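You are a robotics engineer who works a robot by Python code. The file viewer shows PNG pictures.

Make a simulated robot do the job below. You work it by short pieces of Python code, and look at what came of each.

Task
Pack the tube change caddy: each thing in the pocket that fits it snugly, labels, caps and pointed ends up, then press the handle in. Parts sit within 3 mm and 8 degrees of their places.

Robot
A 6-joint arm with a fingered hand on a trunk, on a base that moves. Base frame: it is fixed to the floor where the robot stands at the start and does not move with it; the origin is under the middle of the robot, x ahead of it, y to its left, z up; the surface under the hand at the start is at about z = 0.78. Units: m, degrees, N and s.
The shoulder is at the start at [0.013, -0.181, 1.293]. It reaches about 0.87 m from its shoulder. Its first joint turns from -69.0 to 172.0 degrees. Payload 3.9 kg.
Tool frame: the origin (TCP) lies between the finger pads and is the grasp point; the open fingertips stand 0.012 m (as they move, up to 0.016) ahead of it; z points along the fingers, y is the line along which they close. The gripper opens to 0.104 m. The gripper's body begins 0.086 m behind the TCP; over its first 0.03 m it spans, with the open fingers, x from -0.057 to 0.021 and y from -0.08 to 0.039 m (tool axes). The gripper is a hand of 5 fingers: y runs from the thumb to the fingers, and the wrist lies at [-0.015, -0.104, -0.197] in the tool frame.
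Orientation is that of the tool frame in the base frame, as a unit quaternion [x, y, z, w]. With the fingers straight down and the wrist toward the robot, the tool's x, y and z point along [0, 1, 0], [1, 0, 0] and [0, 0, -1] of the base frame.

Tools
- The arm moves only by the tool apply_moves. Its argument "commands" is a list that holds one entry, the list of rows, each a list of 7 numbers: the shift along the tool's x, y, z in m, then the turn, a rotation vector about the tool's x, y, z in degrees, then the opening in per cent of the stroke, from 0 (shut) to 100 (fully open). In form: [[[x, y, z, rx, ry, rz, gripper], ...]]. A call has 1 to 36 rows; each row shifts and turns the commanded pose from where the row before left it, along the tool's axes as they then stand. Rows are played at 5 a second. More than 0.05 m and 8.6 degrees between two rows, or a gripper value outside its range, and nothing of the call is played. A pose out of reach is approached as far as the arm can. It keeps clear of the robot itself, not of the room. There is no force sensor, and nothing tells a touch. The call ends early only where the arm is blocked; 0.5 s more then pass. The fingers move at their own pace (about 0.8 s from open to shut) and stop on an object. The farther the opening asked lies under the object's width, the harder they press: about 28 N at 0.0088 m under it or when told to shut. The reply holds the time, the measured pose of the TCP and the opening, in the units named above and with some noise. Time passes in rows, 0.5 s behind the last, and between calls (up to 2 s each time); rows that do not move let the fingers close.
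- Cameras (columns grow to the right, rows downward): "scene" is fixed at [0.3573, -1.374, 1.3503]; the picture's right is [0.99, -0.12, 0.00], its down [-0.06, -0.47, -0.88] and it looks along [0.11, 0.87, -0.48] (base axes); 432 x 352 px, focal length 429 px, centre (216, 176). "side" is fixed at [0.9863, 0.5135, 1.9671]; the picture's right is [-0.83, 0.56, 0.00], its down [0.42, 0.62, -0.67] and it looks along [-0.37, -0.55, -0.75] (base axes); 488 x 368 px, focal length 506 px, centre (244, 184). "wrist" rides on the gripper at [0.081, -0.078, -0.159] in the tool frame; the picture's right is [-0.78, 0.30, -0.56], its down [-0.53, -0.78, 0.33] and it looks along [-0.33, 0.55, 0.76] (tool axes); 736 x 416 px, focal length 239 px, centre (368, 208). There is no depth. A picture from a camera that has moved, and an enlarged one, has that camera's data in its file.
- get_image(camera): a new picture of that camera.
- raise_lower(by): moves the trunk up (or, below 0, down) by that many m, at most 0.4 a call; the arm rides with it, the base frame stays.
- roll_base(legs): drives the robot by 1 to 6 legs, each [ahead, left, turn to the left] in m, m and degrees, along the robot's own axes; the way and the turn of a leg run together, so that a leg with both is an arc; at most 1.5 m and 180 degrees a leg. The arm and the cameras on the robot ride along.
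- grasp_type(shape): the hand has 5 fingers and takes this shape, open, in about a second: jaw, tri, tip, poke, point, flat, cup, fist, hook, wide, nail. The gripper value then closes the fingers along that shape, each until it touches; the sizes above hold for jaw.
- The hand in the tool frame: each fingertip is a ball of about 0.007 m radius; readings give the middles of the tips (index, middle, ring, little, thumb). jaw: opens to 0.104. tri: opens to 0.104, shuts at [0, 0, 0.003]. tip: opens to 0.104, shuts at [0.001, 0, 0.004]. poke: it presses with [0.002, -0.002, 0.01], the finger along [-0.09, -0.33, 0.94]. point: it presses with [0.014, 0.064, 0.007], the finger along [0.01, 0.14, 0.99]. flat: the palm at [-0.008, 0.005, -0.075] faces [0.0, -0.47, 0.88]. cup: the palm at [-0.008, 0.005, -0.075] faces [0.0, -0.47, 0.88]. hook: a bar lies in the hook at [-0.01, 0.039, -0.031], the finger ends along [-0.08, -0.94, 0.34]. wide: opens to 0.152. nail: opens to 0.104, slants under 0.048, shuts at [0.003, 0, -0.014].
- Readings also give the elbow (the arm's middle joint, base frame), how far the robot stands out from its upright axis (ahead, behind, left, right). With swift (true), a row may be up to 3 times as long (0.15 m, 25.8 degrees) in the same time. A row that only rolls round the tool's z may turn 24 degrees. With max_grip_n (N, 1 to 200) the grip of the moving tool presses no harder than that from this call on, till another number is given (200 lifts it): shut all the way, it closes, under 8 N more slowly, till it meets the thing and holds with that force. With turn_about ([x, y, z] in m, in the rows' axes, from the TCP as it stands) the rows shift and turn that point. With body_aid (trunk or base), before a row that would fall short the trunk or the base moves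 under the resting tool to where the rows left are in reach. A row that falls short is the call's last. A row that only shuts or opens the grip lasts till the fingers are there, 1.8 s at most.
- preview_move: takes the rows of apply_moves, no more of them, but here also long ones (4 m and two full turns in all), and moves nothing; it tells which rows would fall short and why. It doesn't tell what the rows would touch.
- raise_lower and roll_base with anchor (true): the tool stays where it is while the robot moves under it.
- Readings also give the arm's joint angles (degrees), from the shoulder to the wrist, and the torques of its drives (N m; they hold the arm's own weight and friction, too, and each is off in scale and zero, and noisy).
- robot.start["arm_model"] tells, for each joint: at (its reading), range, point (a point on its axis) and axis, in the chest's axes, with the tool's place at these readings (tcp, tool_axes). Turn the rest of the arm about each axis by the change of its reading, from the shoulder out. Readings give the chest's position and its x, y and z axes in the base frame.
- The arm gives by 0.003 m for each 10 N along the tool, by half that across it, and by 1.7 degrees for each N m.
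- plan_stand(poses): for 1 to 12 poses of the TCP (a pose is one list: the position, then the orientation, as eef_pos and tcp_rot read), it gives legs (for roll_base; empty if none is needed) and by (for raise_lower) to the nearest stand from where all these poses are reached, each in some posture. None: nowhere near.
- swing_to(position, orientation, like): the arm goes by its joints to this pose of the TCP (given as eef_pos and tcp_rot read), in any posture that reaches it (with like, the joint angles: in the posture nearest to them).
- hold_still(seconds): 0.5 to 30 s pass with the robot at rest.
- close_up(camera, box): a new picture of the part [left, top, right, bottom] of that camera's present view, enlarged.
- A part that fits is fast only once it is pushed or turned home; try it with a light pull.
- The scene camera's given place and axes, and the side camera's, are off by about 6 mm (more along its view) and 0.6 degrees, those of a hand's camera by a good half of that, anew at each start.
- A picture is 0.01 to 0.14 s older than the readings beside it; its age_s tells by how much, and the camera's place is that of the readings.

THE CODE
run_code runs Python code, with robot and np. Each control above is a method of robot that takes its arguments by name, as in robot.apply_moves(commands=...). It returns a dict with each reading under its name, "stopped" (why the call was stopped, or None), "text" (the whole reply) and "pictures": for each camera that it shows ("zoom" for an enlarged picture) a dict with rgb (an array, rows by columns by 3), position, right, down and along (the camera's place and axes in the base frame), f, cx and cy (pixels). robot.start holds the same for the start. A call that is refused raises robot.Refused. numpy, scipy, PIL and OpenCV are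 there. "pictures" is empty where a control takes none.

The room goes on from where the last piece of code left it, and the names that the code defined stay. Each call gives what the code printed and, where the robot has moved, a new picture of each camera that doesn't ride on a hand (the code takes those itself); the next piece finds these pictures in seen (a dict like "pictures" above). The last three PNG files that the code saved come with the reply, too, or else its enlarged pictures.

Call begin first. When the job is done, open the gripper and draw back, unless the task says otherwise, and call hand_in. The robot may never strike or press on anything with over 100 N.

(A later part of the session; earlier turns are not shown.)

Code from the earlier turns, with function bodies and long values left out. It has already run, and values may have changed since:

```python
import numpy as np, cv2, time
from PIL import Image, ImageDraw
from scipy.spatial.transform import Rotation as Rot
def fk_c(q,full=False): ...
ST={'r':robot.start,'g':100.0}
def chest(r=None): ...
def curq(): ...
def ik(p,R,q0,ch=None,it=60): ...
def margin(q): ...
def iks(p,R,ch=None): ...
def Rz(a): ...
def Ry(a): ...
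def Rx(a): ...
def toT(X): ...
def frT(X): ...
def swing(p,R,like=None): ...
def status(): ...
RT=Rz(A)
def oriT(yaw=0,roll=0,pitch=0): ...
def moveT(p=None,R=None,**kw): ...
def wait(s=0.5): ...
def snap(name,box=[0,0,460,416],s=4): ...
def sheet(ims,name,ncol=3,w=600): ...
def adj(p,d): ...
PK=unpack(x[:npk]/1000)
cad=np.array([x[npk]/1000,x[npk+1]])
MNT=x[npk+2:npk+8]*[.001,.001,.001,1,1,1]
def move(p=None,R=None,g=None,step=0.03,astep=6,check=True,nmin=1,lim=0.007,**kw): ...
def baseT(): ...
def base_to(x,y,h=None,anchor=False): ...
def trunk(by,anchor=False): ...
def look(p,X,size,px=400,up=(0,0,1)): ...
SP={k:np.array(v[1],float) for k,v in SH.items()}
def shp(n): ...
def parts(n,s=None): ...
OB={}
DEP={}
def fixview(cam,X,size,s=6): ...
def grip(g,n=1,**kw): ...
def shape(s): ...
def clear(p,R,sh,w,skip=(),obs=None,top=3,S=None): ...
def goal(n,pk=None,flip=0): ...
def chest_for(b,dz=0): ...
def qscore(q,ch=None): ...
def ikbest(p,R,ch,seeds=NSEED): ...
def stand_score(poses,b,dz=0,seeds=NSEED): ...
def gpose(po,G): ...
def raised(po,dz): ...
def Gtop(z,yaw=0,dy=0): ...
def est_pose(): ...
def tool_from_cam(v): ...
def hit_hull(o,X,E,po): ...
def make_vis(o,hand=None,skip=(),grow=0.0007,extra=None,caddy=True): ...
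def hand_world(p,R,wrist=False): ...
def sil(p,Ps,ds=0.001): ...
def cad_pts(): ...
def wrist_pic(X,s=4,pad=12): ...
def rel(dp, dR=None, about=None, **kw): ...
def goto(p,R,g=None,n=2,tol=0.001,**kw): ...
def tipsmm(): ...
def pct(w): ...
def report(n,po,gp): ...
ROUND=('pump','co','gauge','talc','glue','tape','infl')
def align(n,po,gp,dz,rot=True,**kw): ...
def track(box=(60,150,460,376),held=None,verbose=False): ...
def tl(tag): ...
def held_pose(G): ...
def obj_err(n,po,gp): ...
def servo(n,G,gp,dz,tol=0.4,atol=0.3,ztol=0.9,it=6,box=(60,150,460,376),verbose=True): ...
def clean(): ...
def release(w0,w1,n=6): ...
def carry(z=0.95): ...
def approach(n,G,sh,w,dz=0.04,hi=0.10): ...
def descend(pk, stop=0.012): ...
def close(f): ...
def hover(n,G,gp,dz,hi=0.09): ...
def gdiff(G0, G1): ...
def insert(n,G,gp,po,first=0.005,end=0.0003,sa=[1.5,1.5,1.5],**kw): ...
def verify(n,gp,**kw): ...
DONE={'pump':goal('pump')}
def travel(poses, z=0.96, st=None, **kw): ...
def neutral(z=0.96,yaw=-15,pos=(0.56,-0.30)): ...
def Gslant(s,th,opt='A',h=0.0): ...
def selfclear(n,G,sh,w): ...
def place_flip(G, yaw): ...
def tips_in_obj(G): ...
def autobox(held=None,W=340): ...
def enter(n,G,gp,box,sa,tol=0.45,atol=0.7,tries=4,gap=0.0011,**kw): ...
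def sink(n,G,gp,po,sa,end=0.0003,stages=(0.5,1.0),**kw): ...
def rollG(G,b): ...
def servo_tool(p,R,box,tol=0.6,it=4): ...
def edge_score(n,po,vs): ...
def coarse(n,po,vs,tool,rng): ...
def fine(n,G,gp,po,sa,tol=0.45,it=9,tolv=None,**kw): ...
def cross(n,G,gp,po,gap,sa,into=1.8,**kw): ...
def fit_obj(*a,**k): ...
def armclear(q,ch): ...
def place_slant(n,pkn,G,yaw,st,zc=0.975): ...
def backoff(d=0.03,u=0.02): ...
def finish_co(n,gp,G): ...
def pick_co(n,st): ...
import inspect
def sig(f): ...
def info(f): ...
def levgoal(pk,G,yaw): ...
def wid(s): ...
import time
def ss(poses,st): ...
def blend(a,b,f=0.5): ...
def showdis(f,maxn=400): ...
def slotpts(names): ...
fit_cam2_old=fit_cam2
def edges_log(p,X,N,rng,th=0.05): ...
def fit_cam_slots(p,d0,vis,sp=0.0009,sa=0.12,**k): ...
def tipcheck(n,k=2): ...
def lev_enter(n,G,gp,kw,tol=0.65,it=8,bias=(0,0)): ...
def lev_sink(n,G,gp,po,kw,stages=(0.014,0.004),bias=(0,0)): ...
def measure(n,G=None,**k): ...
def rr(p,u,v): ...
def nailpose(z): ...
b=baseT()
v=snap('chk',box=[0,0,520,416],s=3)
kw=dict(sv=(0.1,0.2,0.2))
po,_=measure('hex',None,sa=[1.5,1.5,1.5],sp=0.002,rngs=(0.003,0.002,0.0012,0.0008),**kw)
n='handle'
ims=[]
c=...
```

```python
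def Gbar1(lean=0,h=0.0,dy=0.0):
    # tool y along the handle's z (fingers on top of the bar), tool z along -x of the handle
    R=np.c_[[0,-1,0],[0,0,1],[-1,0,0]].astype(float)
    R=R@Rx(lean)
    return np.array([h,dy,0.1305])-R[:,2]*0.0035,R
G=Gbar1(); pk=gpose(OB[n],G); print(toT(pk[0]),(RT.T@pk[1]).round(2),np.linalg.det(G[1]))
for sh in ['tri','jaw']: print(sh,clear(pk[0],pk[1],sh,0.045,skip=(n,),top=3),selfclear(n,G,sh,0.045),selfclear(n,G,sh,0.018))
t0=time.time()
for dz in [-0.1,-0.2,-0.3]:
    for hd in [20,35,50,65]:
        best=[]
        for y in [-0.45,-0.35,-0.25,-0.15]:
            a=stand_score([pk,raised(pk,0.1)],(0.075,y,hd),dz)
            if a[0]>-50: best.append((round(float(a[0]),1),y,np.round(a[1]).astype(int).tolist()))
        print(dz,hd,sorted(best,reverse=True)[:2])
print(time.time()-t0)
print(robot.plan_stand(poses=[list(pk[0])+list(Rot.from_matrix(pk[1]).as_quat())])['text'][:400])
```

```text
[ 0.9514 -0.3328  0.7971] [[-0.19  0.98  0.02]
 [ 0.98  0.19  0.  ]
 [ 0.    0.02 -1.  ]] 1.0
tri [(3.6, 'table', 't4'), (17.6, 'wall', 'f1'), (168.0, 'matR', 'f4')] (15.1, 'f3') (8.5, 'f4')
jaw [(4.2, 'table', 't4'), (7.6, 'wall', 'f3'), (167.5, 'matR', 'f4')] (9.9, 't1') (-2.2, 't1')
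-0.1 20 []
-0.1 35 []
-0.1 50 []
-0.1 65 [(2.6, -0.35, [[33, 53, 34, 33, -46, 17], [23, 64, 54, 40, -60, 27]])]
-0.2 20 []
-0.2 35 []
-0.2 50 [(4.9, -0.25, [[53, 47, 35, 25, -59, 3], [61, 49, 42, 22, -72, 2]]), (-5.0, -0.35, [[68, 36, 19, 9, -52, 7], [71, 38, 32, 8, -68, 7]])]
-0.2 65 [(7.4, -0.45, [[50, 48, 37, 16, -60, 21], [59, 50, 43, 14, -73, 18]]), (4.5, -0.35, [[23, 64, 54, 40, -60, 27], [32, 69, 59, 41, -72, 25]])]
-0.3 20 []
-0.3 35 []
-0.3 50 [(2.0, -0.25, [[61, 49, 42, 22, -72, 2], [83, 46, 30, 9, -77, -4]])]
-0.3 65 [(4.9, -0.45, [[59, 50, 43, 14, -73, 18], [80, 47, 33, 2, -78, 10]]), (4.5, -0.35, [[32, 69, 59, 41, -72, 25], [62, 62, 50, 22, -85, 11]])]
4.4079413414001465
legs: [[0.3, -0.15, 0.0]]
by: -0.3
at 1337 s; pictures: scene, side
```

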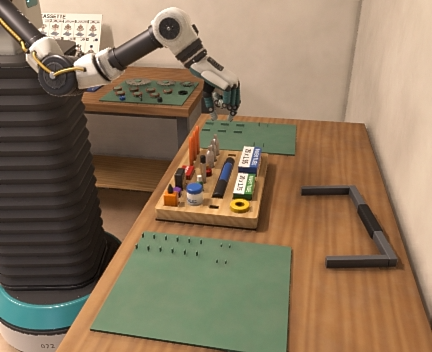

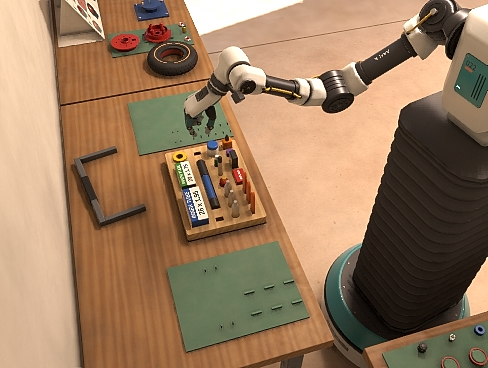

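```python
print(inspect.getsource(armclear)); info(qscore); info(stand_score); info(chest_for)
def elbow_of(q,ch):
    out=fk_c(np.array(q,float),full=True); return out
o=fk_c(curq(),full=True); print(type(o),len(o),[np.shape(x) for x in o])
for dz in [-0.12,-0.16,-0.2]:
    for hd in [60,70,80]:
        best=[]
        for y in [-0.55,-0.5,-0.45,-0.4,-0.35]:
            a=stand_score([pk,raised(pk,0.12)],(0.075,y,hd),dz)
            if a[0]>-50: best.append((round(float(a[0]),1),y,np.round(a[1]).astype(int).tolist(),armclear(a[1][0],chest_for((0.075,y,hd),dz))))
        print(dz,hd,sorted(best,reverse=True)[:2])
```

```text
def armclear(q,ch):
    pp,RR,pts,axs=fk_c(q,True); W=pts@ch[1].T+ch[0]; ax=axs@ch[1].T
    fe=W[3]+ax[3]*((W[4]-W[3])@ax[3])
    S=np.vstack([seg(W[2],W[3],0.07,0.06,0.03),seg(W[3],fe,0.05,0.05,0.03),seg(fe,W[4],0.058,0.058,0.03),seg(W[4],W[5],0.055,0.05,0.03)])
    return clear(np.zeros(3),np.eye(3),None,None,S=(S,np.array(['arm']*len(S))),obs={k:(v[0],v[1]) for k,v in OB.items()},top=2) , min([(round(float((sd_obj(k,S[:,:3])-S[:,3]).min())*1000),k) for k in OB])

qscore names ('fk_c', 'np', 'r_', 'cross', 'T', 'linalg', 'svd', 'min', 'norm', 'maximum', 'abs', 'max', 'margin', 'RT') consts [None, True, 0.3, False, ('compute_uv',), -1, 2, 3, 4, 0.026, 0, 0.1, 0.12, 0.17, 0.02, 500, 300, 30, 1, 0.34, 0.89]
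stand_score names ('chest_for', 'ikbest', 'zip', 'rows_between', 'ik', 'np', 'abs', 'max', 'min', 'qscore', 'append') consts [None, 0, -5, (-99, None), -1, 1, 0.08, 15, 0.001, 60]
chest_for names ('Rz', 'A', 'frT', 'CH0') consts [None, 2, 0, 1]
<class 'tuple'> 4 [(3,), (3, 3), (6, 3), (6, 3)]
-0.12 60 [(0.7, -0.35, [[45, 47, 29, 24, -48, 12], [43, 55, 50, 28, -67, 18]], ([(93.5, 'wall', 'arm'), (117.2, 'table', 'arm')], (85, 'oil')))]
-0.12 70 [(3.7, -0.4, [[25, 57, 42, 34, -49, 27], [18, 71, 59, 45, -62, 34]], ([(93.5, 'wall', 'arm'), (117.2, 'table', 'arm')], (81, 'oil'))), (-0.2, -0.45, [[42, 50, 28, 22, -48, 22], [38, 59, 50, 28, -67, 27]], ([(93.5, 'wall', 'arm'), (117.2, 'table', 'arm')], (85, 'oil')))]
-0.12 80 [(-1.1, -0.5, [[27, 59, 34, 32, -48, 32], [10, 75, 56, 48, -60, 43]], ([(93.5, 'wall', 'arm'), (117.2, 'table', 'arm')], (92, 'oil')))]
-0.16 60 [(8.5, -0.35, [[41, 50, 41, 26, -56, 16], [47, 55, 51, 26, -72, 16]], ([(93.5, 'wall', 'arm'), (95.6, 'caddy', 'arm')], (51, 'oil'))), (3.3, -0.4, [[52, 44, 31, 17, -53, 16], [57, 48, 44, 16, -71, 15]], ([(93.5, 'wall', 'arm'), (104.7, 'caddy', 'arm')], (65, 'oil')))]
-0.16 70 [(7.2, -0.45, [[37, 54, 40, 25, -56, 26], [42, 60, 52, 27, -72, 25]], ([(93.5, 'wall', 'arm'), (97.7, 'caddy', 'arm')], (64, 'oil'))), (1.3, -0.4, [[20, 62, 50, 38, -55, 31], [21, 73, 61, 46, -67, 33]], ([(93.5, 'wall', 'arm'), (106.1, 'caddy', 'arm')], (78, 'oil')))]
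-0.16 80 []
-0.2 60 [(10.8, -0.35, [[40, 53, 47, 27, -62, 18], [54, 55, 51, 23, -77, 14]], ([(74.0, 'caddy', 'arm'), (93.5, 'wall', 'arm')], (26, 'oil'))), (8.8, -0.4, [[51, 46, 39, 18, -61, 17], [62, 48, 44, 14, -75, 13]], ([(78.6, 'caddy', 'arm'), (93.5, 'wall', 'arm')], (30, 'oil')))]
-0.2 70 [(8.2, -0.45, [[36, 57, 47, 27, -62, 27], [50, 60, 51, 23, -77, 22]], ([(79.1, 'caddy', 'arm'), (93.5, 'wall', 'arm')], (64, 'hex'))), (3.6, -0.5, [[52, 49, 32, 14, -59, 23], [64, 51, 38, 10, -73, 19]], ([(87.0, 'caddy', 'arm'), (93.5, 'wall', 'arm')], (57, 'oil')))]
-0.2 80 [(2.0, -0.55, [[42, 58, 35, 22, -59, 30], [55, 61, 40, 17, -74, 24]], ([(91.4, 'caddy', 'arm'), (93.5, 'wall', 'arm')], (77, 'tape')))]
at 1337 s; pictures: none, as the robot has not moved
```

```python
stand_pose=(frT([0.555,-0.57,0.7845]),RT@Rz(180)@Rx(1.02))
for y in [-0.14,0.14]: print(toT(stand_pose[0]+stand_pose[1]@[0,y,0]))
h1=gpose(stand_pose,G); print(toT(h1[0]),(RT.T@h1[1]).round(2))
print(clear(h1[0],h1[1],'tri',0.045,skip=(n,),top=4))
t0=time.time()
for dz in [0,-0.16]:
  out=[]
  for x in [-0.25,-0.18,-0.1]:
    for hd in [0,20,40,60]:
        for y in [-0.6,-0.5,-0.4,-0.3]:
            a=stand_score([h1,raised(h1,0.1)],(x,y,hd),dz)
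            if a[0]>-50: out.append((round(float(a[0]),1),(x,y,hd),np.round(a[1]).astype(int).tolist()))
  for o in sorted(out,reverse=True)[:5]: print(dz,o,armclear(np.array(o[2][0],float),chest_for(o[1],dz))[0])
print(time.time()-t0)
```

```text
[ 0.555 -0.43   0.782]
[ 0.555 -0.71   0.787]
[ 0.5515 -0.5677  0.915 ] [[ 0.    0.    1.  ]
 [ 1.    0.02 -0.  ]
 [-0.02  1.    0.  ]]
[(17.2, 'table', 'wrist'), (45.0, 'matR', 'wrist'), (59.7, 'tabc1_0n', 'cam'), (61.8, 'tabc1_1n', 'cam')]
7.192228555679321
at 1337 s; pictures: none, as the robot has not moved
```

```python
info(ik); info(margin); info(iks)
r=ik(pk[0],pk[1],np.array([41,50,41,26,-56,16.]),chest_for((0.075,-0.35,60),-0.16)); print(r)
rng_=np.random.default_rng(0)
LO=np.array([-66,-23,2,-164,-115,-172.]); HI=np.array([170,147,144,164,115,172.])
def allik(p,R,ch,N=25):
    sol=[]
    for i in range(N):
        q0=LO+(HI-LO)*(0.1+0.8*rng_.random(6))
        r=ik(p,R,q0,ch)
        q=r[0]; pp,RR=fk_c(q); e=np.linalg.norm(ch[0]+ch[1]@pp-p)+0.1*np.linalg.norm(ch[1]@RR-R)
        if e<0.002 and not any(np.abs(q-s).max()<3 for s in sol): sol.append(q)
    return sol
def elb(q,ch):
    pp,RR,pts,axs=fk_c(q,True); W=pts@ch[1].T+ch[0]; return np.round(toT(W[2]),3)
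for dz in [0,-0.16,-0.3]:
  for st_ in [(-0.2,-0.4,0),(-0.15,-0.45,20),(-0.25,-0.5,40)]:
    ch=chest_for(st_,dz)
    for q in allik(h1[0],h1[1],ch): print(dz,st_,np.round(q).astype(int).tolist(),'marg',round(float(np.minimum(q-LO,HI-q).min())),elb(q,ch),armclear(q,ch)[0][0])
```

```text
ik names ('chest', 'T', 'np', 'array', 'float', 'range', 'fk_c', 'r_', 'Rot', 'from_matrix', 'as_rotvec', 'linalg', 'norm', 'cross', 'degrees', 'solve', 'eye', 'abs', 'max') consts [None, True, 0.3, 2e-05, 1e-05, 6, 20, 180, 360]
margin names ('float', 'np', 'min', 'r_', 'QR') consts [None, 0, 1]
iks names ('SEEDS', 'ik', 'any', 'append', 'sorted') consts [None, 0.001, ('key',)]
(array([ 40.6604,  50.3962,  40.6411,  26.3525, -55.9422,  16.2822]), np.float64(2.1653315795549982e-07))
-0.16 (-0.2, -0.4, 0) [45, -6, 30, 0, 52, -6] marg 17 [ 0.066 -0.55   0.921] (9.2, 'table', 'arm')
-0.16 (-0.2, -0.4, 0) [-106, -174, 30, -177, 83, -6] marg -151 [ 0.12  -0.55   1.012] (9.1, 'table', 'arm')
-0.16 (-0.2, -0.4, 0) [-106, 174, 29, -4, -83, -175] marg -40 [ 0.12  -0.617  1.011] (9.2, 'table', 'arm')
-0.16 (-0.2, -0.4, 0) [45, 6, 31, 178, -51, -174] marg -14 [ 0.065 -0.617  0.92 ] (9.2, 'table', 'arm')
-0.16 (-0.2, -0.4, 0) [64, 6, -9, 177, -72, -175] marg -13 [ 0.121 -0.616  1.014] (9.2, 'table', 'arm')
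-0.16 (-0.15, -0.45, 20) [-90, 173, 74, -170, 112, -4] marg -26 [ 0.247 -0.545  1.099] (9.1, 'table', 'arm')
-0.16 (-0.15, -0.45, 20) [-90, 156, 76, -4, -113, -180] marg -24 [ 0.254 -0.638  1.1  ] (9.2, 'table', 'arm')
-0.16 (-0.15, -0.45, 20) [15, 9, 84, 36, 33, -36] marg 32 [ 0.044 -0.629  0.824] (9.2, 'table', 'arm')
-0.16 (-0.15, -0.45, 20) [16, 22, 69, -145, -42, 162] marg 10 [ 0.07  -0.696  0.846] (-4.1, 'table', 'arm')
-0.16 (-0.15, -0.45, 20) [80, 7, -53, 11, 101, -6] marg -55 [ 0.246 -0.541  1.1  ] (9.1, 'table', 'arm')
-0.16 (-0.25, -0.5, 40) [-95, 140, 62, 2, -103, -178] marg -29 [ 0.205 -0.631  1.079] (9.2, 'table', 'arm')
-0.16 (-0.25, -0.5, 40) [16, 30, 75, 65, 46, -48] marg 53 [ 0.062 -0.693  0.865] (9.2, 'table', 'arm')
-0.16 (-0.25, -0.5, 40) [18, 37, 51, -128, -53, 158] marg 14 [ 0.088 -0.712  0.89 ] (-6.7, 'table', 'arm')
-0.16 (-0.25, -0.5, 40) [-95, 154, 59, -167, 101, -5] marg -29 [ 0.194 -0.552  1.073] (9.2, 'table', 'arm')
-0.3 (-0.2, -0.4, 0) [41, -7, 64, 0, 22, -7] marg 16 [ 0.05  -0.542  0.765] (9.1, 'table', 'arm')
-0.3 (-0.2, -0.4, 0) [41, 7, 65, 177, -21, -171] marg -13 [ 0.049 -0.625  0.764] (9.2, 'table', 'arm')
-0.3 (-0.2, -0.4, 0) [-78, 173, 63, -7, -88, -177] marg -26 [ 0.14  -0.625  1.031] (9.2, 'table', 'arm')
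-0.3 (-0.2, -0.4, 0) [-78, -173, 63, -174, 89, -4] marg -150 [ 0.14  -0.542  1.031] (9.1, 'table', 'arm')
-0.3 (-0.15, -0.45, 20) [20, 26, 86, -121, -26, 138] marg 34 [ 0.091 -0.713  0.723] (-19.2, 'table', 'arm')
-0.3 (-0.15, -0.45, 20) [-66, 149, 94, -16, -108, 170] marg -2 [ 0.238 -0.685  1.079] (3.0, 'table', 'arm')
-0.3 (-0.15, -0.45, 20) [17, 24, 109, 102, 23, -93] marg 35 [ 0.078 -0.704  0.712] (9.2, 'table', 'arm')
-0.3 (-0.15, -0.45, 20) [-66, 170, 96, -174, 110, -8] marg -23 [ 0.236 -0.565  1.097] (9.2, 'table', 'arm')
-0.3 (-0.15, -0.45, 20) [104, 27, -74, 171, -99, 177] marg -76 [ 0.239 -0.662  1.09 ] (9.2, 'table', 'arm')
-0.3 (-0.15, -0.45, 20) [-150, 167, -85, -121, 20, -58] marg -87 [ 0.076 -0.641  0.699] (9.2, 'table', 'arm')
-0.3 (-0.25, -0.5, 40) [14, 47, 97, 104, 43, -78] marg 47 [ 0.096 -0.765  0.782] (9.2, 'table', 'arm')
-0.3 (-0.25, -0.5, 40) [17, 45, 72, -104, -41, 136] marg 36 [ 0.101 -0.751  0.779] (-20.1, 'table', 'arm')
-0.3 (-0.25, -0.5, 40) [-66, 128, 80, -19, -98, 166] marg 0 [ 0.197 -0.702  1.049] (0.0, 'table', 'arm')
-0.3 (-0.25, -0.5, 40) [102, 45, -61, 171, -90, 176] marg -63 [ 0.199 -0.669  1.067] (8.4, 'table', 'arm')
at 1337 s; pictures: none, as the robot has not moved
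```

```python
def sol(pT,R,st,dz,q0):
    ch=chest_for(st,dz); q,e=ik(frT(pT),R,np.array(q0,float),ch); return q,e,round(float(np.minimum(q-LO,HI-q).min())),elb(q,ch),armclear(q,ch)
stp=(0.075,-0.38,62)
q0=[41,50,41,26,-56,16]
for pT,st_,dz in [([0.70,-0.40,1.08],(0.0,-0.38,62),0),([0.775,-0.40,1.08],stp,0),([0.775,-0.40,0.92],stp,-0.16),([0.93,-0.335,0.90],stp,-0.16),(toT(pk[0]),stp,-0.16),([0.85,-0.45,0.97],stp,-0.16),([0.80,-0.55,0.97],stp,-0.16)]:
    r=sol(pT,oriT(10),st_,dz,q0); print(np.round(pT,3),st_,dz,np.round(r[0]).astype(int).tolist(),round(r[1],4),r[2:])
```

```text
[ 0.7  -0.4   1.08] (0.0, -0.38, 62) 0 [12, 69, 128, 65, -111, 77] 0.2574 (4, array([ 0.465, -0.554,  1.185]), ([(320.7, 'tabc1_1n', 'arm'), (321.2, 'tabc1_1f', 'arm')], (248, 'oil')))
[ 0.775 -0.4    1.08 ] (0.075, -0.38, 62) 0 [12, 69, 128, 65, -111, 77] 0.2574 (4, array([ 0.54 , -0.554,  1.185]), ([(320.7, 'tabc2_1f', 'arm'), (321.4, 'tabc3_1n', 'arm')], (248, 'oil')))
[ 0.775 -0.4    0.92 ] (0.075, -0.38, 62) -0.16 [12, 69, 128, 65, -111, 77] 0.2574 (4, array([ 0.54 , -0.554,  1.025]), ([(161.9, 'tabc2_1f', 'arm'), (163.1, 'tabc3_1n', 'arm')], (119, 'oil')))
[ 0.93  -0.335  0.9  ] (0.075, -0.38, 62) -0.16 [36, 58, 61, 30, -74, 27] 0.0 (41, array([ 0.549, -0.477,  1.009]), ([(112.7, 'wall', 'arm'), (135.6, 'caddy', 'arm')], (82, 'oil')))
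[ 0.951 -0.333  0.797] (0.075, -0.38, 62) -0.16 [44, 49, 37, 23, -56, 18] 0.0 (35, array([ 0.543, -0.422,  0.997]), ([(91.3, 'wall', 'arm'), (99.4, 'caddy', 'arm')], (56, 'oil')))
[ 0.85 -0.45  0.97] (0.075, -0.38, 62) -0.16 [12, 78, 113, 64, -96, 68] 0.2694 (19, array([ 0.548, -0.568,  1.07 ]), ([(208.2, 'tabc2_1f', 'arm'), (208.6, 'tabc3_1n', 'arm')], (156, 'oil')))
[ 0.8  -0.55  0.97] (0.075, -0.38, 62) -0.16 [2, 94, 135, 84, -89, 83] 0.4232 (9, array([ 0.547, -0.584,  1.155]), ([(239.8, 'caddy', 'arm'), (274.1, 'table', 'arm')], (165, 'gauge')))
at 1337 s; pictures: none, as the robot has not moved
```

```python
b=baseT(); off=(Rz(b[2]-62)@np.array([0.92-0.075,-0.335+0.38,0]))
carry(1.05)
moveT([b[0]+off[0],b[1]+off[1],1.06],oriT(10.7+b[2]-62),astep=5); status()
shape('tri'); grip(pct(0.045),n=2)
base_to(-0.08,-0.38,62); status(); print(baseT())
base_to(0.07,-0.38,62); status(); print(baseT(),ST['r']['stands out'],ST['r']['stopped'])
```

```text
t 1340.5 T-pos [ 0.4972 -0.6228  1.058 ] w 0.0199 q [ 29.4  61.6  68.3  34.8 -75.1  30.7] base [-0.0745, 0.021, -5.8] trunk [-0.396, 0.061]
t 1349.2 T-pos [ 0.7666 -0.3325  1.0599] w 0.0448 q [ 29.3  61.6  68.5  34.8 -75.1  30.8] base [-0.1902, -0.3415, 45.0] trunk [-0.396, 0.061]
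[-0.0784 -0.383  62.55  ]
t 1352.0 T-pos [ 0.9148 -0.3351  1.059 ] w 0.0448 q [ 29.   61.8  68.7  34.9 -75.1  31. ] base [-0.0464, -0.3843, 44.5] trunk [-0.396, 0.061]
[ 0.0716 -0.3804 62.05  ] [0.484, 0.291, 0.294, 0.786] None
at 1352 s; pictures: scene, side
```

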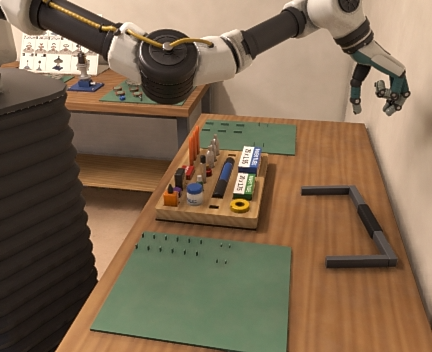

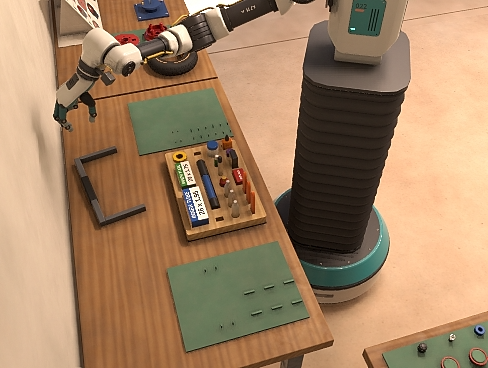

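```python
trunk(-0.10); status(); print(toT(np.array(ST['r']['elbow'])),ST['r']['chest position'],ST['r']['chest axes'])
trunk(-0.06); status(); print(toT(np.array(ST['r']['elbow'])),ST['r']['chest position'],ST['r']['chest axes'])
print(armclear(curq(),chest()))
po,_=measure(n,None,over_caddy=False,sa=[1,1,1],sp=0.003,rngs=(0.005,0.003,0.002,0.0012,0.0008)); print(toT(po[0])*1000,toT(OB[n][0])*1000,(RT.T@po[1]).round(3))
print(toT(po[0]+po[1]@[0,0,0.1305])*1000,toT(OB[n][0]+OB[n][1]@[0,0,0.1305])*1000)
```

```text
t 1354.3 T-pos [ 0.9157 -0.3346  0.9595] w 0.0448 q [ 24.5  67.5  73.3  41.4 -73.3  35.6] base [-0.0464, -0.3843, 44.5] trunk [-0.296, 0.161]
[ 0.5478 -0.5203  1.0837] [-0.0503, -0.3972, 1.1942] [[0.7099, 0.7009, -0.0695], [-0.7023, 0.7119, 0.0047], [0.0528, 0.0455, 0.9976]]
t 1356.1 T-pos [ 0.9145 -0.3345  0.9003] w 0.0448 q [ 13.7  78.1  78.3  52.1 -66.   43.9] base [-0.0464, -0.3843, 44.5] trunk [-0.236, 0.221]
[ 0.5562 -0.5447  1.0628] [-0.0402, -0.3851, 1.1311] [[0.7055, 0.6969, -0.1289], [-0.7023, 0.7118, 0.0047], [0.0951, 0.0872, 0.9916]]
([(128.9, 'wall', 'arm'), (196.8, 'tabc3_1n', 'arm')], (160, 'hex'))
[ 823.982  -356.5687  791.3726] [ 823.2068 -357.0708  791.3969] [[-0.017  0.186  0.982]
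 [-0.004 -0.983  0.186]
 [ 1.    -0.     0.017]]
[ 952.1962 -332.3546  793.6182] [ 951.4101 -332.7988  793.6411]
at 1357 s; pictures: scene, side, m.png
```

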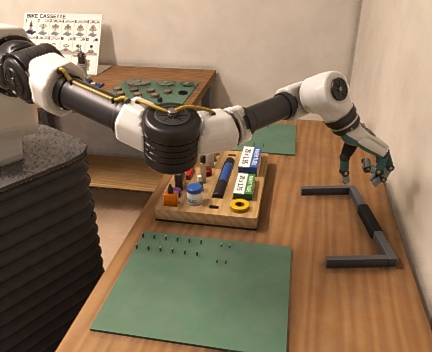

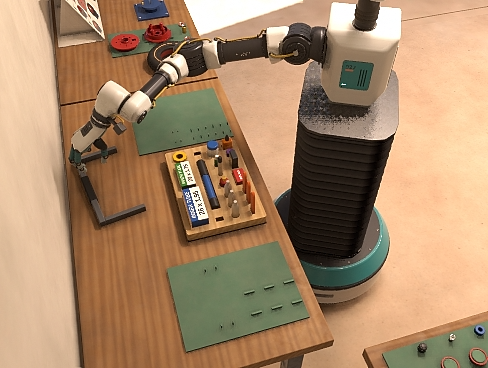

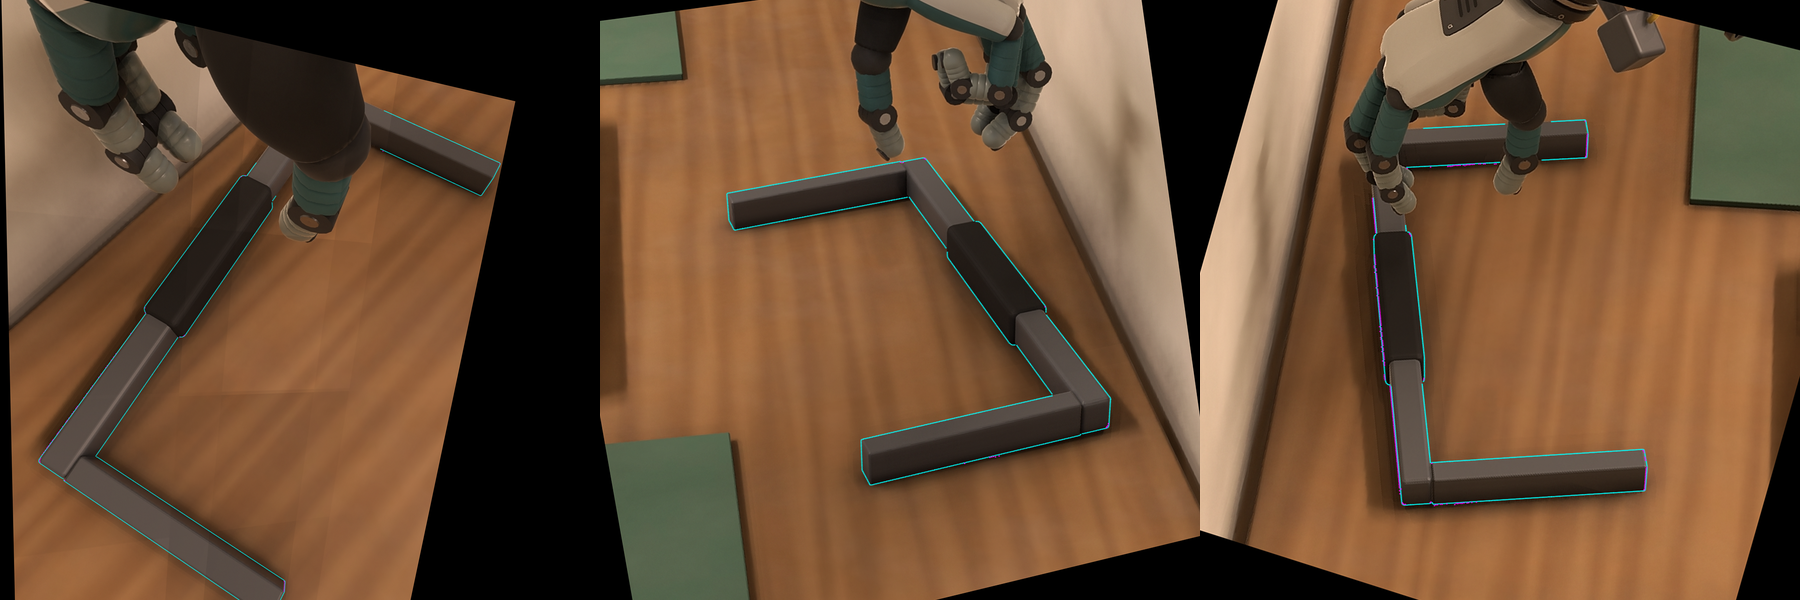

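```python
OB[n]=blend(OB[n],po,0.6)
G=Gbar1(h=0.0005); pk=gpose(OB[n],G)
q=curq()
for dz in [0.08,0.04,0.0]:
    q,e=ik(pk[0]+[0,0,dz],pk[1],q,chest()); print(dz,np.round(q),e,elb(q,chest()),armclear(q,chest()))
print(clear(pk[0],pk[1],'tri',0.042,skip=(n,),top=3))
move(pk[0]+[0,0,0.07]+frT([-0.015,0,0]),pk[1],g=pct(0.042),step=0.015)
goto(pk[0]+[0,0,0.04],pk[1],tol=0.0015); status()
po,_=measure(n,None,over_caddy=False,sa=[1,1,1],sp=0.002); print(toT(po[0]+po[1]@[0,0,0.1305])*1000,toT(OB[n][0]+OB[n][1]@[0,0,0.1305])*1000)
```

```text
0.08 [ 38.  61.  60.  35. -69.  26.] 2.1160740397809346e-07 [ 0.56  -0.47   1.005] ([(93.1, 'wall', 'arm'), (129.7, 'caddy', 'arm')], (80, 'oil'))
0.04 [ 35.  59.  57.  34. -64.  26.] 3.027799401657854e-08 [ 0.554 -0.467  0.99 ] ([(93.1, 'wall', 'arm'), (111.6, 'caddy', 'arm')], (70, 'oil'))
0.0 [ 35.  56.  53.  32. -59.  25.] 8.066556938540318e-08 [ 0.548 -0.458  0.977] ([(88.1, 'caddy', 'arm'), (93.1, 'wall', 'arm')], (55, 'oil'))
[(4.5, 'table', 't4'), (17.9, 'wall', 'f1'), (169.4, 'matR', 'f4')]
t 1360.2 T-pos [ 0.9524 -0.3327  0.837 ] w 0.0424 q [ 33.   60.4  59.7  35.5 -64.1  27.6] base [-0.0464, -0.3843, 44.5] trunk [-0.236, 0.221]
[ 951.8012 -332.6375  793.3288] [ 951.8818 -332.5323  793.6274]
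at 1361 s; pictures: scene, side, m.png
```

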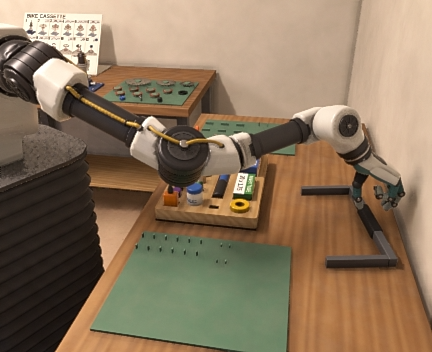

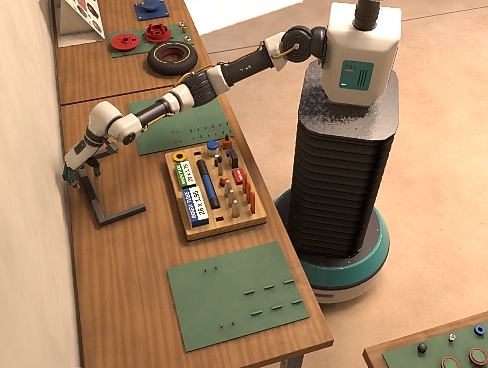

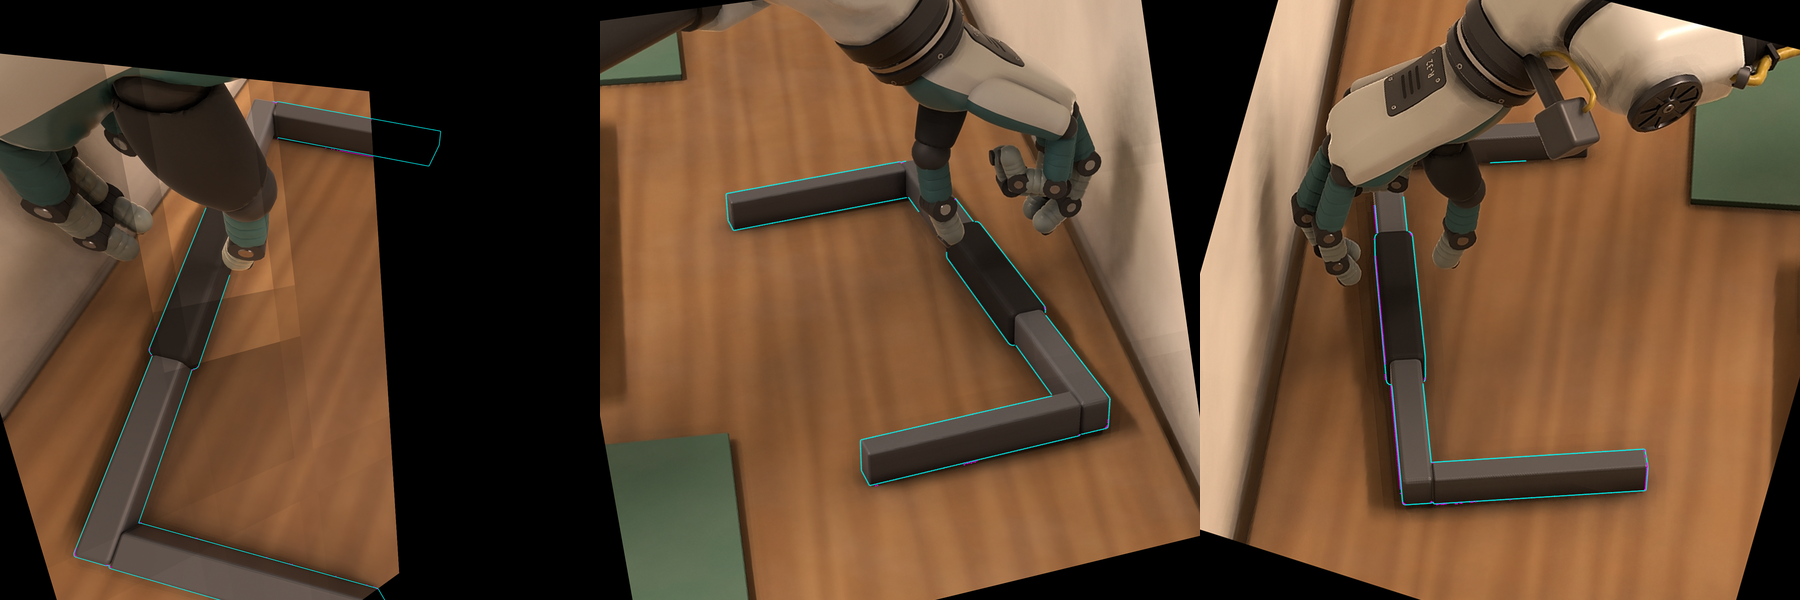

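```python
G=Gbar1(h=-0.0005); pk=gpose(OB[n],G)
descend(pk)
close(25)
tp=est_pose(); G=(OB[n][1].T@(tp[0]-OB[n][0]),OB[n][1].T@tp[1]); print(tips_in_obj(G))
rel([0,0,0.004],step=0.002); rel([0,0,0.014],step=0.004); wait(0.5)
G0=G
po,G=measure(n,G,over_caddy=False,sa=[3,5,3],sp=0.004,rngs=(0.009,0.005,0.003,0.002,0.0012))
print(gdiff(G0,G),tips_in_obj(G),ST['r']['gripper_width'],tipsmm()); print(toT(po[0])*1000,(RT.T@po[1]).round(3)); print(ST['r']['joint torques'])
```

```text
at pick, off [ 0.1  0.3 -0.3] corr [-0.5 -1.   1.1]
w 0.0143 [[10.0, 14.2, 5.5], [-9.8, 14.2, 5.0], [-26.2, -7.0, -61.1], [-36.0, -7.0, -67.2], [0.2, -19.3, 2.8]]
[[-2.8, -10.3, 144.9], [-0.1, -0.6, 111.4]]
(array([-1.8776, -1.9413,  0.6102]), array([-0.258 , -0.367 , -0.5531])) [[-1.3, -9.9, 147.0], [-0.4, -0.4, 114.3]] 0.014 [[9.2, 14.2, 4.0], [-9.8, 14.2, 5.0], [-24.8, -4.9, -65.3], [-37.2, -6.6, -70.0], [-0.8, -18.4, 3.2]]
[ 824.8668 -359.04    808.5038] [[-0.024  0.195  0.981]
 [ 0.002 -0.981  0.195]
 [ 1.     0.007  0.023]]
[10.48, 16.85, -0.5, 5.85, -1.42, 0.81, -0.01]
at 1371 s; pictures: scene, side, m.png
```

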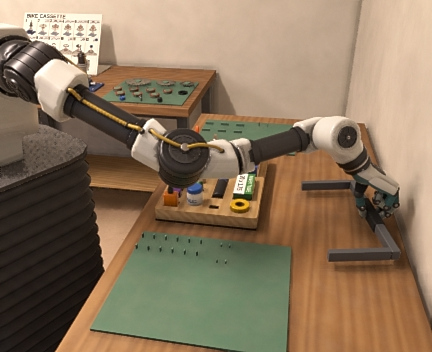

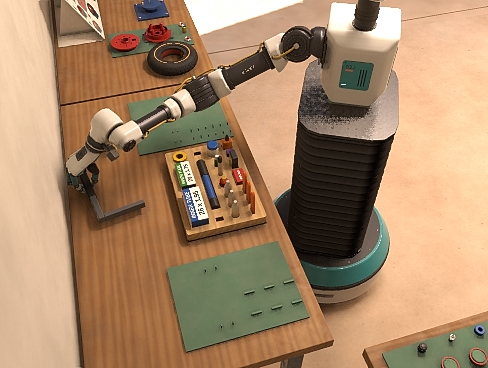

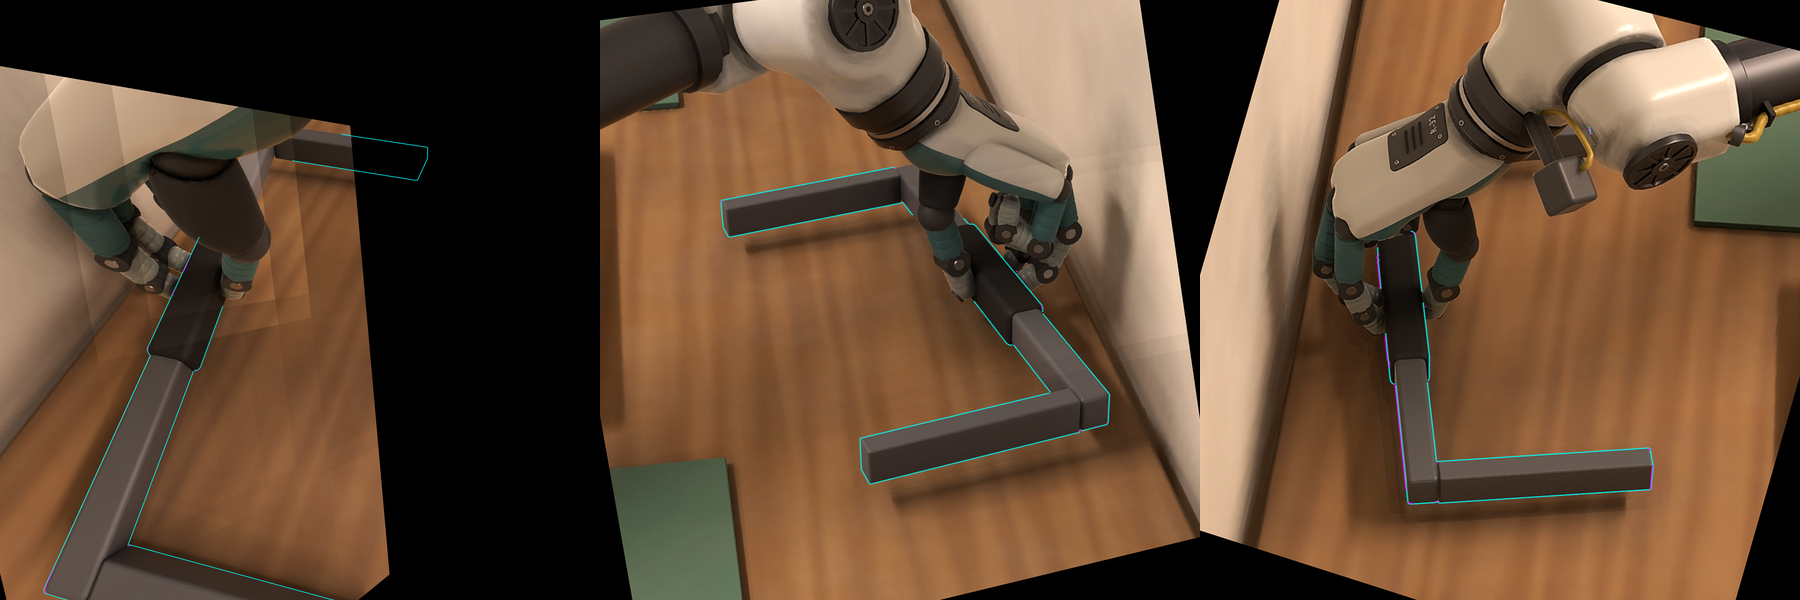

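```python
G1=G
rel(frT([-0.02,0,0.085]),step=0.012); status()
def base_pose():
    x,y,hh=ST['r']['robot x, y, heading']; return np.array([x,y,0]),Rz(hh)
bp=base_pose(); ch=chest(); CHB16=(bp[1].T@(ch[0]-bp[0]),bp[1].T@ch[1])
def chest_at(st,CH=None):
    CH=CH or CHB16; Rb=RT@Rz(st[2]); return frT([st[0],st[1],0])+Rb@CH[0],Rb@CH[1]
print(chest_at(baseT())[0],ch[0])
stand_pose=(frT([0.548,-0.57,0.7845]),RT@Rz(180)@Rx(1.02))
h1=gpose(stand_pose,G1)
HP=np.vstack(parts(n))
def jpath(qa,qb,ch,N=11):
    out=[]
    for t in np.linspace(0,1,N):
        q=qa+(qb-qa)*t; pp,RR=fk_c(q); p=ch[0]+ch[1]@pp; R=ch[1]@RR
        Ro=R@G1[1].T; o=p-Ro@G1[0]; X=toT(HP@Ro.T+o) if False else (HP@Ro.T+o)@RT
        out.append((np.round(toT(p),3).tolist(),np.round(X.min(0),3).tolist(),np.round(X.max(0),3).tolist(),armclear(q,ch)[0][0][:2]))
    return out
for st_ in [(-0.2,-0.5,30),(-0.25,-0.5,30),(-0.25,-0.55,40),(-0.2,-0.45,20),(-0.25,-0.6,45)]:
    ch=chest_at(st_)
    qs=[]; q=np.array([20,20,70,45,45,-35.])
    for dz in [0,0.05,0.10]:
        q,e=ik(h1[0]+[0,0,dz],h1[1],q,ch); qs.append((np.round(q).astype(int).tolist(),round(e,4),armclear(q,ch)[0][0][:2]))
    qv,e=ik(frT([0.60,-0.57,0.95]),oriT(0),np.array([30,40,70,20,-80,20.]),ch)
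    print(st_,qs,'vert',np.round(qv),round(e,4))
```

```text
t 1373.0 T-pos [ 0.9326 -0.3296  0.8985] w 0.014 q [ 26.1  69.4  72.4  42.8 -70.4  36.5] base [-0.0464, -0.3843, 44.5] trunk [-0.236, 0.221]
[-0.0394 -0.3853  1.1311] [-0.0394 -0.3853  1.1311]
(-0.2, -0.5, 30) [([16, 20, 92, 62, 37, -55], np.float64(0.0), (16.0, 'table')), ([16, 25, 102, 80, 35, -70], np.float64(0.0), (50.2, 'table')), ([17, 32, 108, 97, 36, -84], np.float64(0.0), (91.7, 'table'))] vert [ 65.  22.  66.   2. -89.  16.] 0.0
(-0.25, -0.5, 30) [([26, 19, 78, 53, 38, -45], np.float64(0.0), (16.0, 'table')), ([25, 23, 89, 69, 33, -60], np.float64(0.0), (50.2, 'table')), ([26, 29, 96, 88, 31, -76], np.float64(0.0), (91.7, 'table'))] vert [ 78.  21.  40.  -1. -76.  12.] 0.0
(-0.25, -0.55, 40) [([19, 28, 85, 71, 45, -58], np.float64(0.0), (16.0, 'table')), ([18, 34, 94, 85, 44, -70], np.float64(0.0), (50.2, 'table')), ([18, 40, 101, 99, 44, -80], np.float64(0.0), (91.7, 'table'))] vert [ 70.  30.  52.   3. -82.  18.] 0.0
(-0.2, -0.45, 20) [([23, 11, 83, 39, 32, -36], np.float64(0.0), (16.0, 'table')), ([23, 15, 95, 58, 25, -54], np.float64(0.0), (50.2, 'table')), ([24, 21, 103, 86, 22, -77], np.float64(0.0), (91.7, 'table'))] vert [ 72.  13.  55.  -0. -84.  10.] 0.0
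(-0.25, -0.6, 45) [([18, 29, 86, 75, 49, -63], np.float64(0.0), (16.0, 'table')), ([17, 35, 95, 88, 48, -74], np.float64(0.0), (50.2, 'table')), ([18, 41, 101, 100, 49, -84], np.float64(0.0), (91.7, 'table'))] vert [ 69.  32.  54.   2. -84.  22.] 0.0
at 1373 s; pictures: scene, side
```

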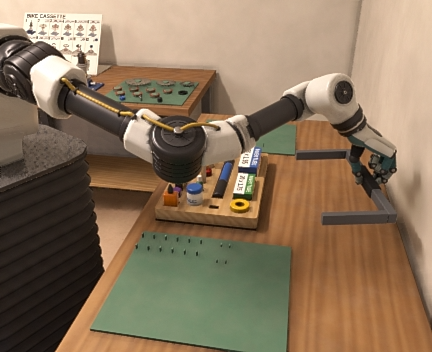

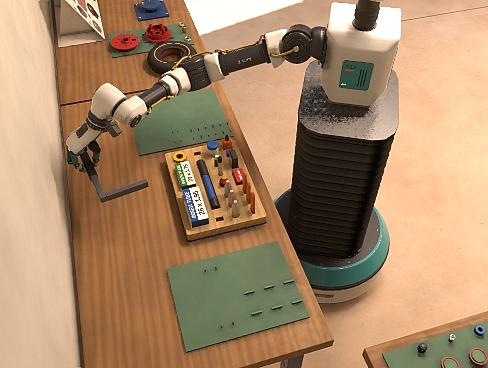

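```python
def cpath(pa,Ra,pb,Rb,q,ch,N=14):
    rv=Rot.from_matrix(Rb@Ra.T).as_rotvec(); out=[]
    for t in np.linspace(0,1,N+1)[1:]:
        q2,e=ik(pa+(pb-pa)*t,Rot.from_rotvec(rv*t).as_matrix()@Ra,q,ch); out.append((q2,e,np.abs(q2-q).max())); q=q2
    return out
for st_ in [(-0.2,-0.5,30),(-0.25,-0.55,40),(-0.25,-0.6,45),(-0.2,-0.6,50),(-0.2,-0.7,50),(-0.2,-0.7,30),(-0.25,-0.75,40)]:
    ch=chest_at(st_)
    pv=frT([0.60,-0.57,0.97]); qv,e=ik(pv,oriT(0),np.array([50,30,60,0,-80,20.]),ch)
    a=cpath(pv,oriT(0),h1[0]+[0,0,0.08],h1[1],qv,ch); b=cpath(h1[0]+[0,0,0.08],h1[1],h1[0],h1[1],a[-1][0],ch,4)
    al=a+b
    print(st_,np.round(qv).astype(int).tolist(),round(e,4),'->',np.round(b[-1][0]).astype(int).tolist(),'err',round(max(x[1] for x in al),4),'jump',round(max(x[2] for x in al)),'marg',round(min(float(np.minimum(x[0]-LO,HI-x[0]).min()) for x in al)),armclear(b[-1][0],ch)[0][0])
st_=(-0.25,-0.5,30); ch=chest_at(st_)
qa,e=ik(frT([0.59,-0.57,0.98]),RT@Ry(-35)@RT.T@oriT(0),np.array([50,30,60,0,-60,20.]),ch); qb,e2=ik(h1[0]+[0,0,0.06],h1[1],np.array([25,23,89,69,33,-60.]),ch)
print(np.round(qa),e,np.round(qb),e2)
for o in jpath(qa,qb,ch): print(o)
```

```text
(-0.2, -0.5, 30) [68, 22, 66, 2, -91, 15] 0.0 -> [18, 29, 71, -129, -47, 151] err 0.0 jump 21 marg 21 (-5.1, 'table', 'arm')
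(-0.25, -0.55, 40) [73, 30, 52, 2, -84, 17] 0.0 -> [21, 34, 61, -122, -52, 149] err 0.0 jump 16 marg 23 (-6.2, 'table', 'arm')
(-0.25, -0.6, 45) [71, 32, 53, 1, -85, 21] 0.0 -> [21, 34, 61, -118, -55, 144] err 0.0 jump 14 marg 28 (-9.4, 'table', 'arm')
(-0.2, -0.6, 50) [53, 44, 80, 14, -98, 32] 0.0 -> [6, 39, 76, -104, -62, 134] err 0.0 jump 11 marg 21 (-14.2, 'table', 'arm')
(-0.2, -0.7, 50) [65, 28, 66, -4, -94, 29] 0.0 -> [20, 26, 68, -117, -58, 131] err 0.0 jump 11 marg 23 (-15.5, 'table', 'arm')
(-0.2, -0.7, 30) [83, 1, 34, -18, -77, 28] 0.0 -> [36, 5, 54, -148, -51, 144] err 0.0 jump 18 marg 16 (-9.2, 'table', 'arm')
(-0.25, -0.75, 40) [103, 10, -8, -21, -56, 35] 0.022 -> [77, 12, -27, -155, -86, 164] err 0.0 jump 28 marg -63 (4.6, 'table', 'arm')
[ 48.  23.  81.  -9. -57.  26.] 7.332104632245846e-08 [ 25.  24.  90.  73.  32. -63.] 6.343010674543319e-07
([0.59, -0.57, 0.98], [0.476, -0.72, 0.891], [0.605, -0.424, 0.993], (190.5, 'table'))
([0.593, -0.54, 0.974], [0.462, -0.708, 0.872], [0.633, -0.395, 0.991], (186.4, 'table'))
([0.592, -0.513, 0.973], [0.455, -0.691, 0.857], [0.651, -0.372, 0.995], (179.9, 'table'))
([0.588, -0.492, 0.975], [0.453, -0.673, 0.846], [0.66, -0.355, 1.003], (172.5, 'table'))
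([0.581, -0.478, 0.981], [0.458, -0.657, 0.839], [0.661, -0.345, 1.014], (157.6, 'table'))
([0.575, -0.472, 0.989], [0.466, -0.647, 0.837], [0.654, -0.339, 1.024], (136.7, 'table'))
([0.568, -0.475, 0.996], [0.478, -0.646, 0.839], [0.643, -0.341, 1.032], (116.7, 'table'))
([0.562, -0.487, 1.001], [0.492, -0.654, 0.844], [0.627, -0.349, 1.033], (98.0, 'table'))
([0.556, -0.508, 1.0], [0.507, -0.67, 0.849], [0.608, -0.365, 1.027], (81.3, 'table'))
([0.551, -0.535, 0.993], [0.523, -0.692, 0.849], [0.586, -0.389, 1.011], (67.6, 'table'))
([0.545, -0.567, 0.977], [0.536, -0.717, 0.842], [0.56, -0.421, 0.987], (57.9, 'table'))
at 1373 s; pictures: none, as the robot has not moved
```

```python
for st_ in [(-0.2,-0.40,0),(-0.2,-0.40,6),(-0.22,-0.42,8),(-0.22,-0.42,12),(-0.25,-0.42,10)]:
    ch=chest_at(st_)
    qs=[]; q=np.array([30,0,70,5,35,-5.])
    for dz in [0,0.05]:
        q,e=ik(h1[0]+[0,0,dz],h1[1],q,ch); qs.append((np.round(q).astype(int).tolist(),round(float(e),4),armclear(q,ch)[0][0][:2]))
    qv,e=ik(frT([0.60,-0.57,0.95]),oriT(0),np.array([60,0,60,0,-80,0.]),ch)
    print(st_,qs,'vert',np.round(qv),round(e,4))
st_=(-0.22,-0.42,8); ch=chest_at(st_)
qa,e=ik(frT([0.56,-0.60,0.98]),RT@Ry(-45)@RT.T@oriT(0),np.array([50,0,60,0,-50,0.]),ch); qb,e2=ik(h1[0]+frT([0,-0.03,0.04]),h1[1],np.array([30,0,70,5,35,-5.]),ch)
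print(np.round(qa),e,np.round(qb),e2)
for o in jpath(qa,qb,ch): print(o)
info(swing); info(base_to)
```

```text
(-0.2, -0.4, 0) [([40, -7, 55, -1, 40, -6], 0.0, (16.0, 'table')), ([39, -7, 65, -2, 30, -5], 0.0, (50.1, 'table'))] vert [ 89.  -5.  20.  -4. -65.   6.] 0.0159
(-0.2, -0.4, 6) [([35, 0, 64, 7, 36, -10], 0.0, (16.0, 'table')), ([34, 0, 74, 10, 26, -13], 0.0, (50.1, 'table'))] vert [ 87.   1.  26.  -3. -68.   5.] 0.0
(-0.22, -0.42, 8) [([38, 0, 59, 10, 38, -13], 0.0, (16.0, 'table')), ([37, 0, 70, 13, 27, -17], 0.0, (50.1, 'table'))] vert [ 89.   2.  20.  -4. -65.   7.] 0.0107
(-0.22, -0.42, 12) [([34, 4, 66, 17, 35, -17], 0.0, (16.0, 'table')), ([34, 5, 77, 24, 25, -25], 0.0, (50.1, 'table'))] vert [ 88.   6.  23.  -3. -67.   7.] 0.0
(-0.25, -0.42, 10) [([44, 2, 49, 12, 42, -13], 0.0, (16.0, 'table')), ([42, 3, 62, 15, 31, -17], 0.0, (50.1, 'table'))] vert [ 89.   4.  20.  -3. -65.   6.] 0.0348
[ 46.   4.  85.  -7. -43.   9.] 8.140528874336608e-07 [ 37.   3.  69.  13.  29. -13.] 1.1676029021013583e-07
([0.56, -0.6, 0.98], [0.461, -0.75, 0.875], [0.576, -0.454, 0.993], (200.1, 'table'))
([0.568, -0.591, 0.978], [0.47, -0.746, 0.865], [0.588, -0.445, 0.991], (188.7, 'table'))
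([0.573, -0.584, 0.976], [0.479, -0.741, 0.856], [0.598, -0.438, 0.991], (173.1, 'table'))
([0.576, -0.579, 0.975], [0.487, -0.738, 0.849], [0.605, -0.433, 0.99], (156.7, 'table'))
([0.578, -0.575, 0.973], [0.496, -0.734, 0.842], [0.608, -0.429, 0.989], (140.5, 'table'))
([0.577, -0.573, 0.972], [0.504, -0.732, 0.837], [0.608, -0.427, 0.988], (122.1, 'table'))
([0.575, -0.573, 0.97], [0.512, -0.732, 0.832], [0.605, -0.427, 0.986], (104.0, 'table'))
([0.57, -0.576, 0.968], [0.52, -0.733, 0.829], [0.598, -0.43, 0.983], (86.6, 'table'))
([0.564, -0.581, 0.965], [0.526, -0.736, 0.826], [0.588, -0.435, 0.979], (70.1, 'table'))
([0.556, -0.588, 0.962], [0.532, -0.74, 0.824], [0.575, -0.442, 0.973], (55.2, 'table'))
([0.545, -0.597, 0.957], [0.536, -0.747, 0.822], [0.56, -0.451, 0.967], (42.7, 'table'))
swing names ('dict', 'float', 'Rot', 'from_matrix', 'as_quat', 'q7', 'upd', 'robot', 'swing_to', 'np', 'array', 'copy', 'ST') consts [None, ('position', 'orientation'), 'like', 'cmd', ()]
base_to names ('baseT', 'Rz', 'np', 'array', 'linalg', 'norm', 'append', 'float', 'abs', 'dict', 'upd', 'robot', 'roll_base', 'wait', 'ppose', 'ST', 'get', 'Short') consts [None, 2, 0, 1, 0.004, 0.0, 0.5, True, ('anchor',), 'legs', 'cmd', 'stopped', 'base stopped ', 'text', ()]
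at 1373 s; pictures: none, as the robot has not moved
```

```python
pT=np.array([0.645,-0.60,0.8985]); Rc=ST['cmd'][1]
q=curq()
def anchored(q,pT,R,sa_,sb_,N=8):
    for t in np.linspace(0,1,N+1):
        s=np.array(sa_)*(1-t)+np.array(sb_)*t; ch=chest_at(s); q,e=ik(frT(pT),R,q,ch)
        print('  ',np.round(s,2),np.round(q).astype(int).tolist(),round(float(e),4),armclear(q,ch)[0][0][:2],armclear(q,ch)[1])
    return q
q=anchored(q,pT,Rc,(-0.216,-0.65,62),(-0.216,-0.58,42),4)
ch=chest_at((-0.216,-0.58,42)); Rp=RT@Ry(-35)@RT.T@oriT(0)
a=cpath(frT(pT),Rc,frT([0.57,-0.60,0.96]),Rp,q,ch,6); print([np.round(x[0]).astype(int).tolist() for x in a],max(x[1] for x in a))
q=anchored(a[-1][0],[0.57,-0.60,0.96],Rp,(-0.216,-0.58,42),(-0.22,-0.42,8),5)
```

```text
[-0.22 -0.65 62.  ] [28, 68, 71, 41, -71, 34] 0.0 (192.1, 'table') (183, 'hex')
   [-0.22 -0.63 57.  ] [42, 57, 66, 31, -75, 25] 0.0 (174.1, 'table') (186, 'hex')
   [-0.22 -0.62 52.  ] [51, 48, 62, 24, -77, 18] 0.0 (170.5, 'table') (189, 'hex')
   [-0.22 -0.6  47.  ] [58, 41, 58, 18, -76, 13] 0.0 (173.3, 'table') (182, 'hex')
   [-0.22 -0.58 42.  ] [64, 35, 52, 14, -74, 9] 0.0 (180.5, 'table') (184, 'hex')
[[54, 37, 67, 14, -75, 16], [47, 38, 78, 13, -74, 23], [40, 40, 86, 9, -72, 30], [35, 41, 93, 4, -70, 37], [30, 41, 98, -2, -68, 43], [26, 41, 102, -9, -67, 49]] 7.279906068292271e-07
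   [-0.22 -0.58 42.  ] [26, 41, 102, -9, -67, 49] 0.0 (167.1, 'table') (207, 'hex')
   [-0.22 -0.55 35.2 ] [33, 31, 99, -10, -64, 38] 0.0 (172.3, 'table') (199, 'hex')
   [-0.22 -0.52 28.4 ] [38, 23, 95, -10, -61, 29] 0.0 (179.9, 'table') (193, 'hex')
   [-0.22 -0.48 21.6 ] [43, 16, 90, -9, -58, 21] 0.0 (186.8, 'table') (189, 'hex')
   [-0.22 -0.45 14.8 ] [47, 10, 85, -7, -55, 14] 0.0 (194.8, 'table') (186, 'hex')
   [-0.22 -0.42  8.  ] [52, 4, 79, -5, -52, 7] 0.0 (203.7, 'table') (184, 'hex')
at 1373 s; pictures: none, as the robot has not moved
```

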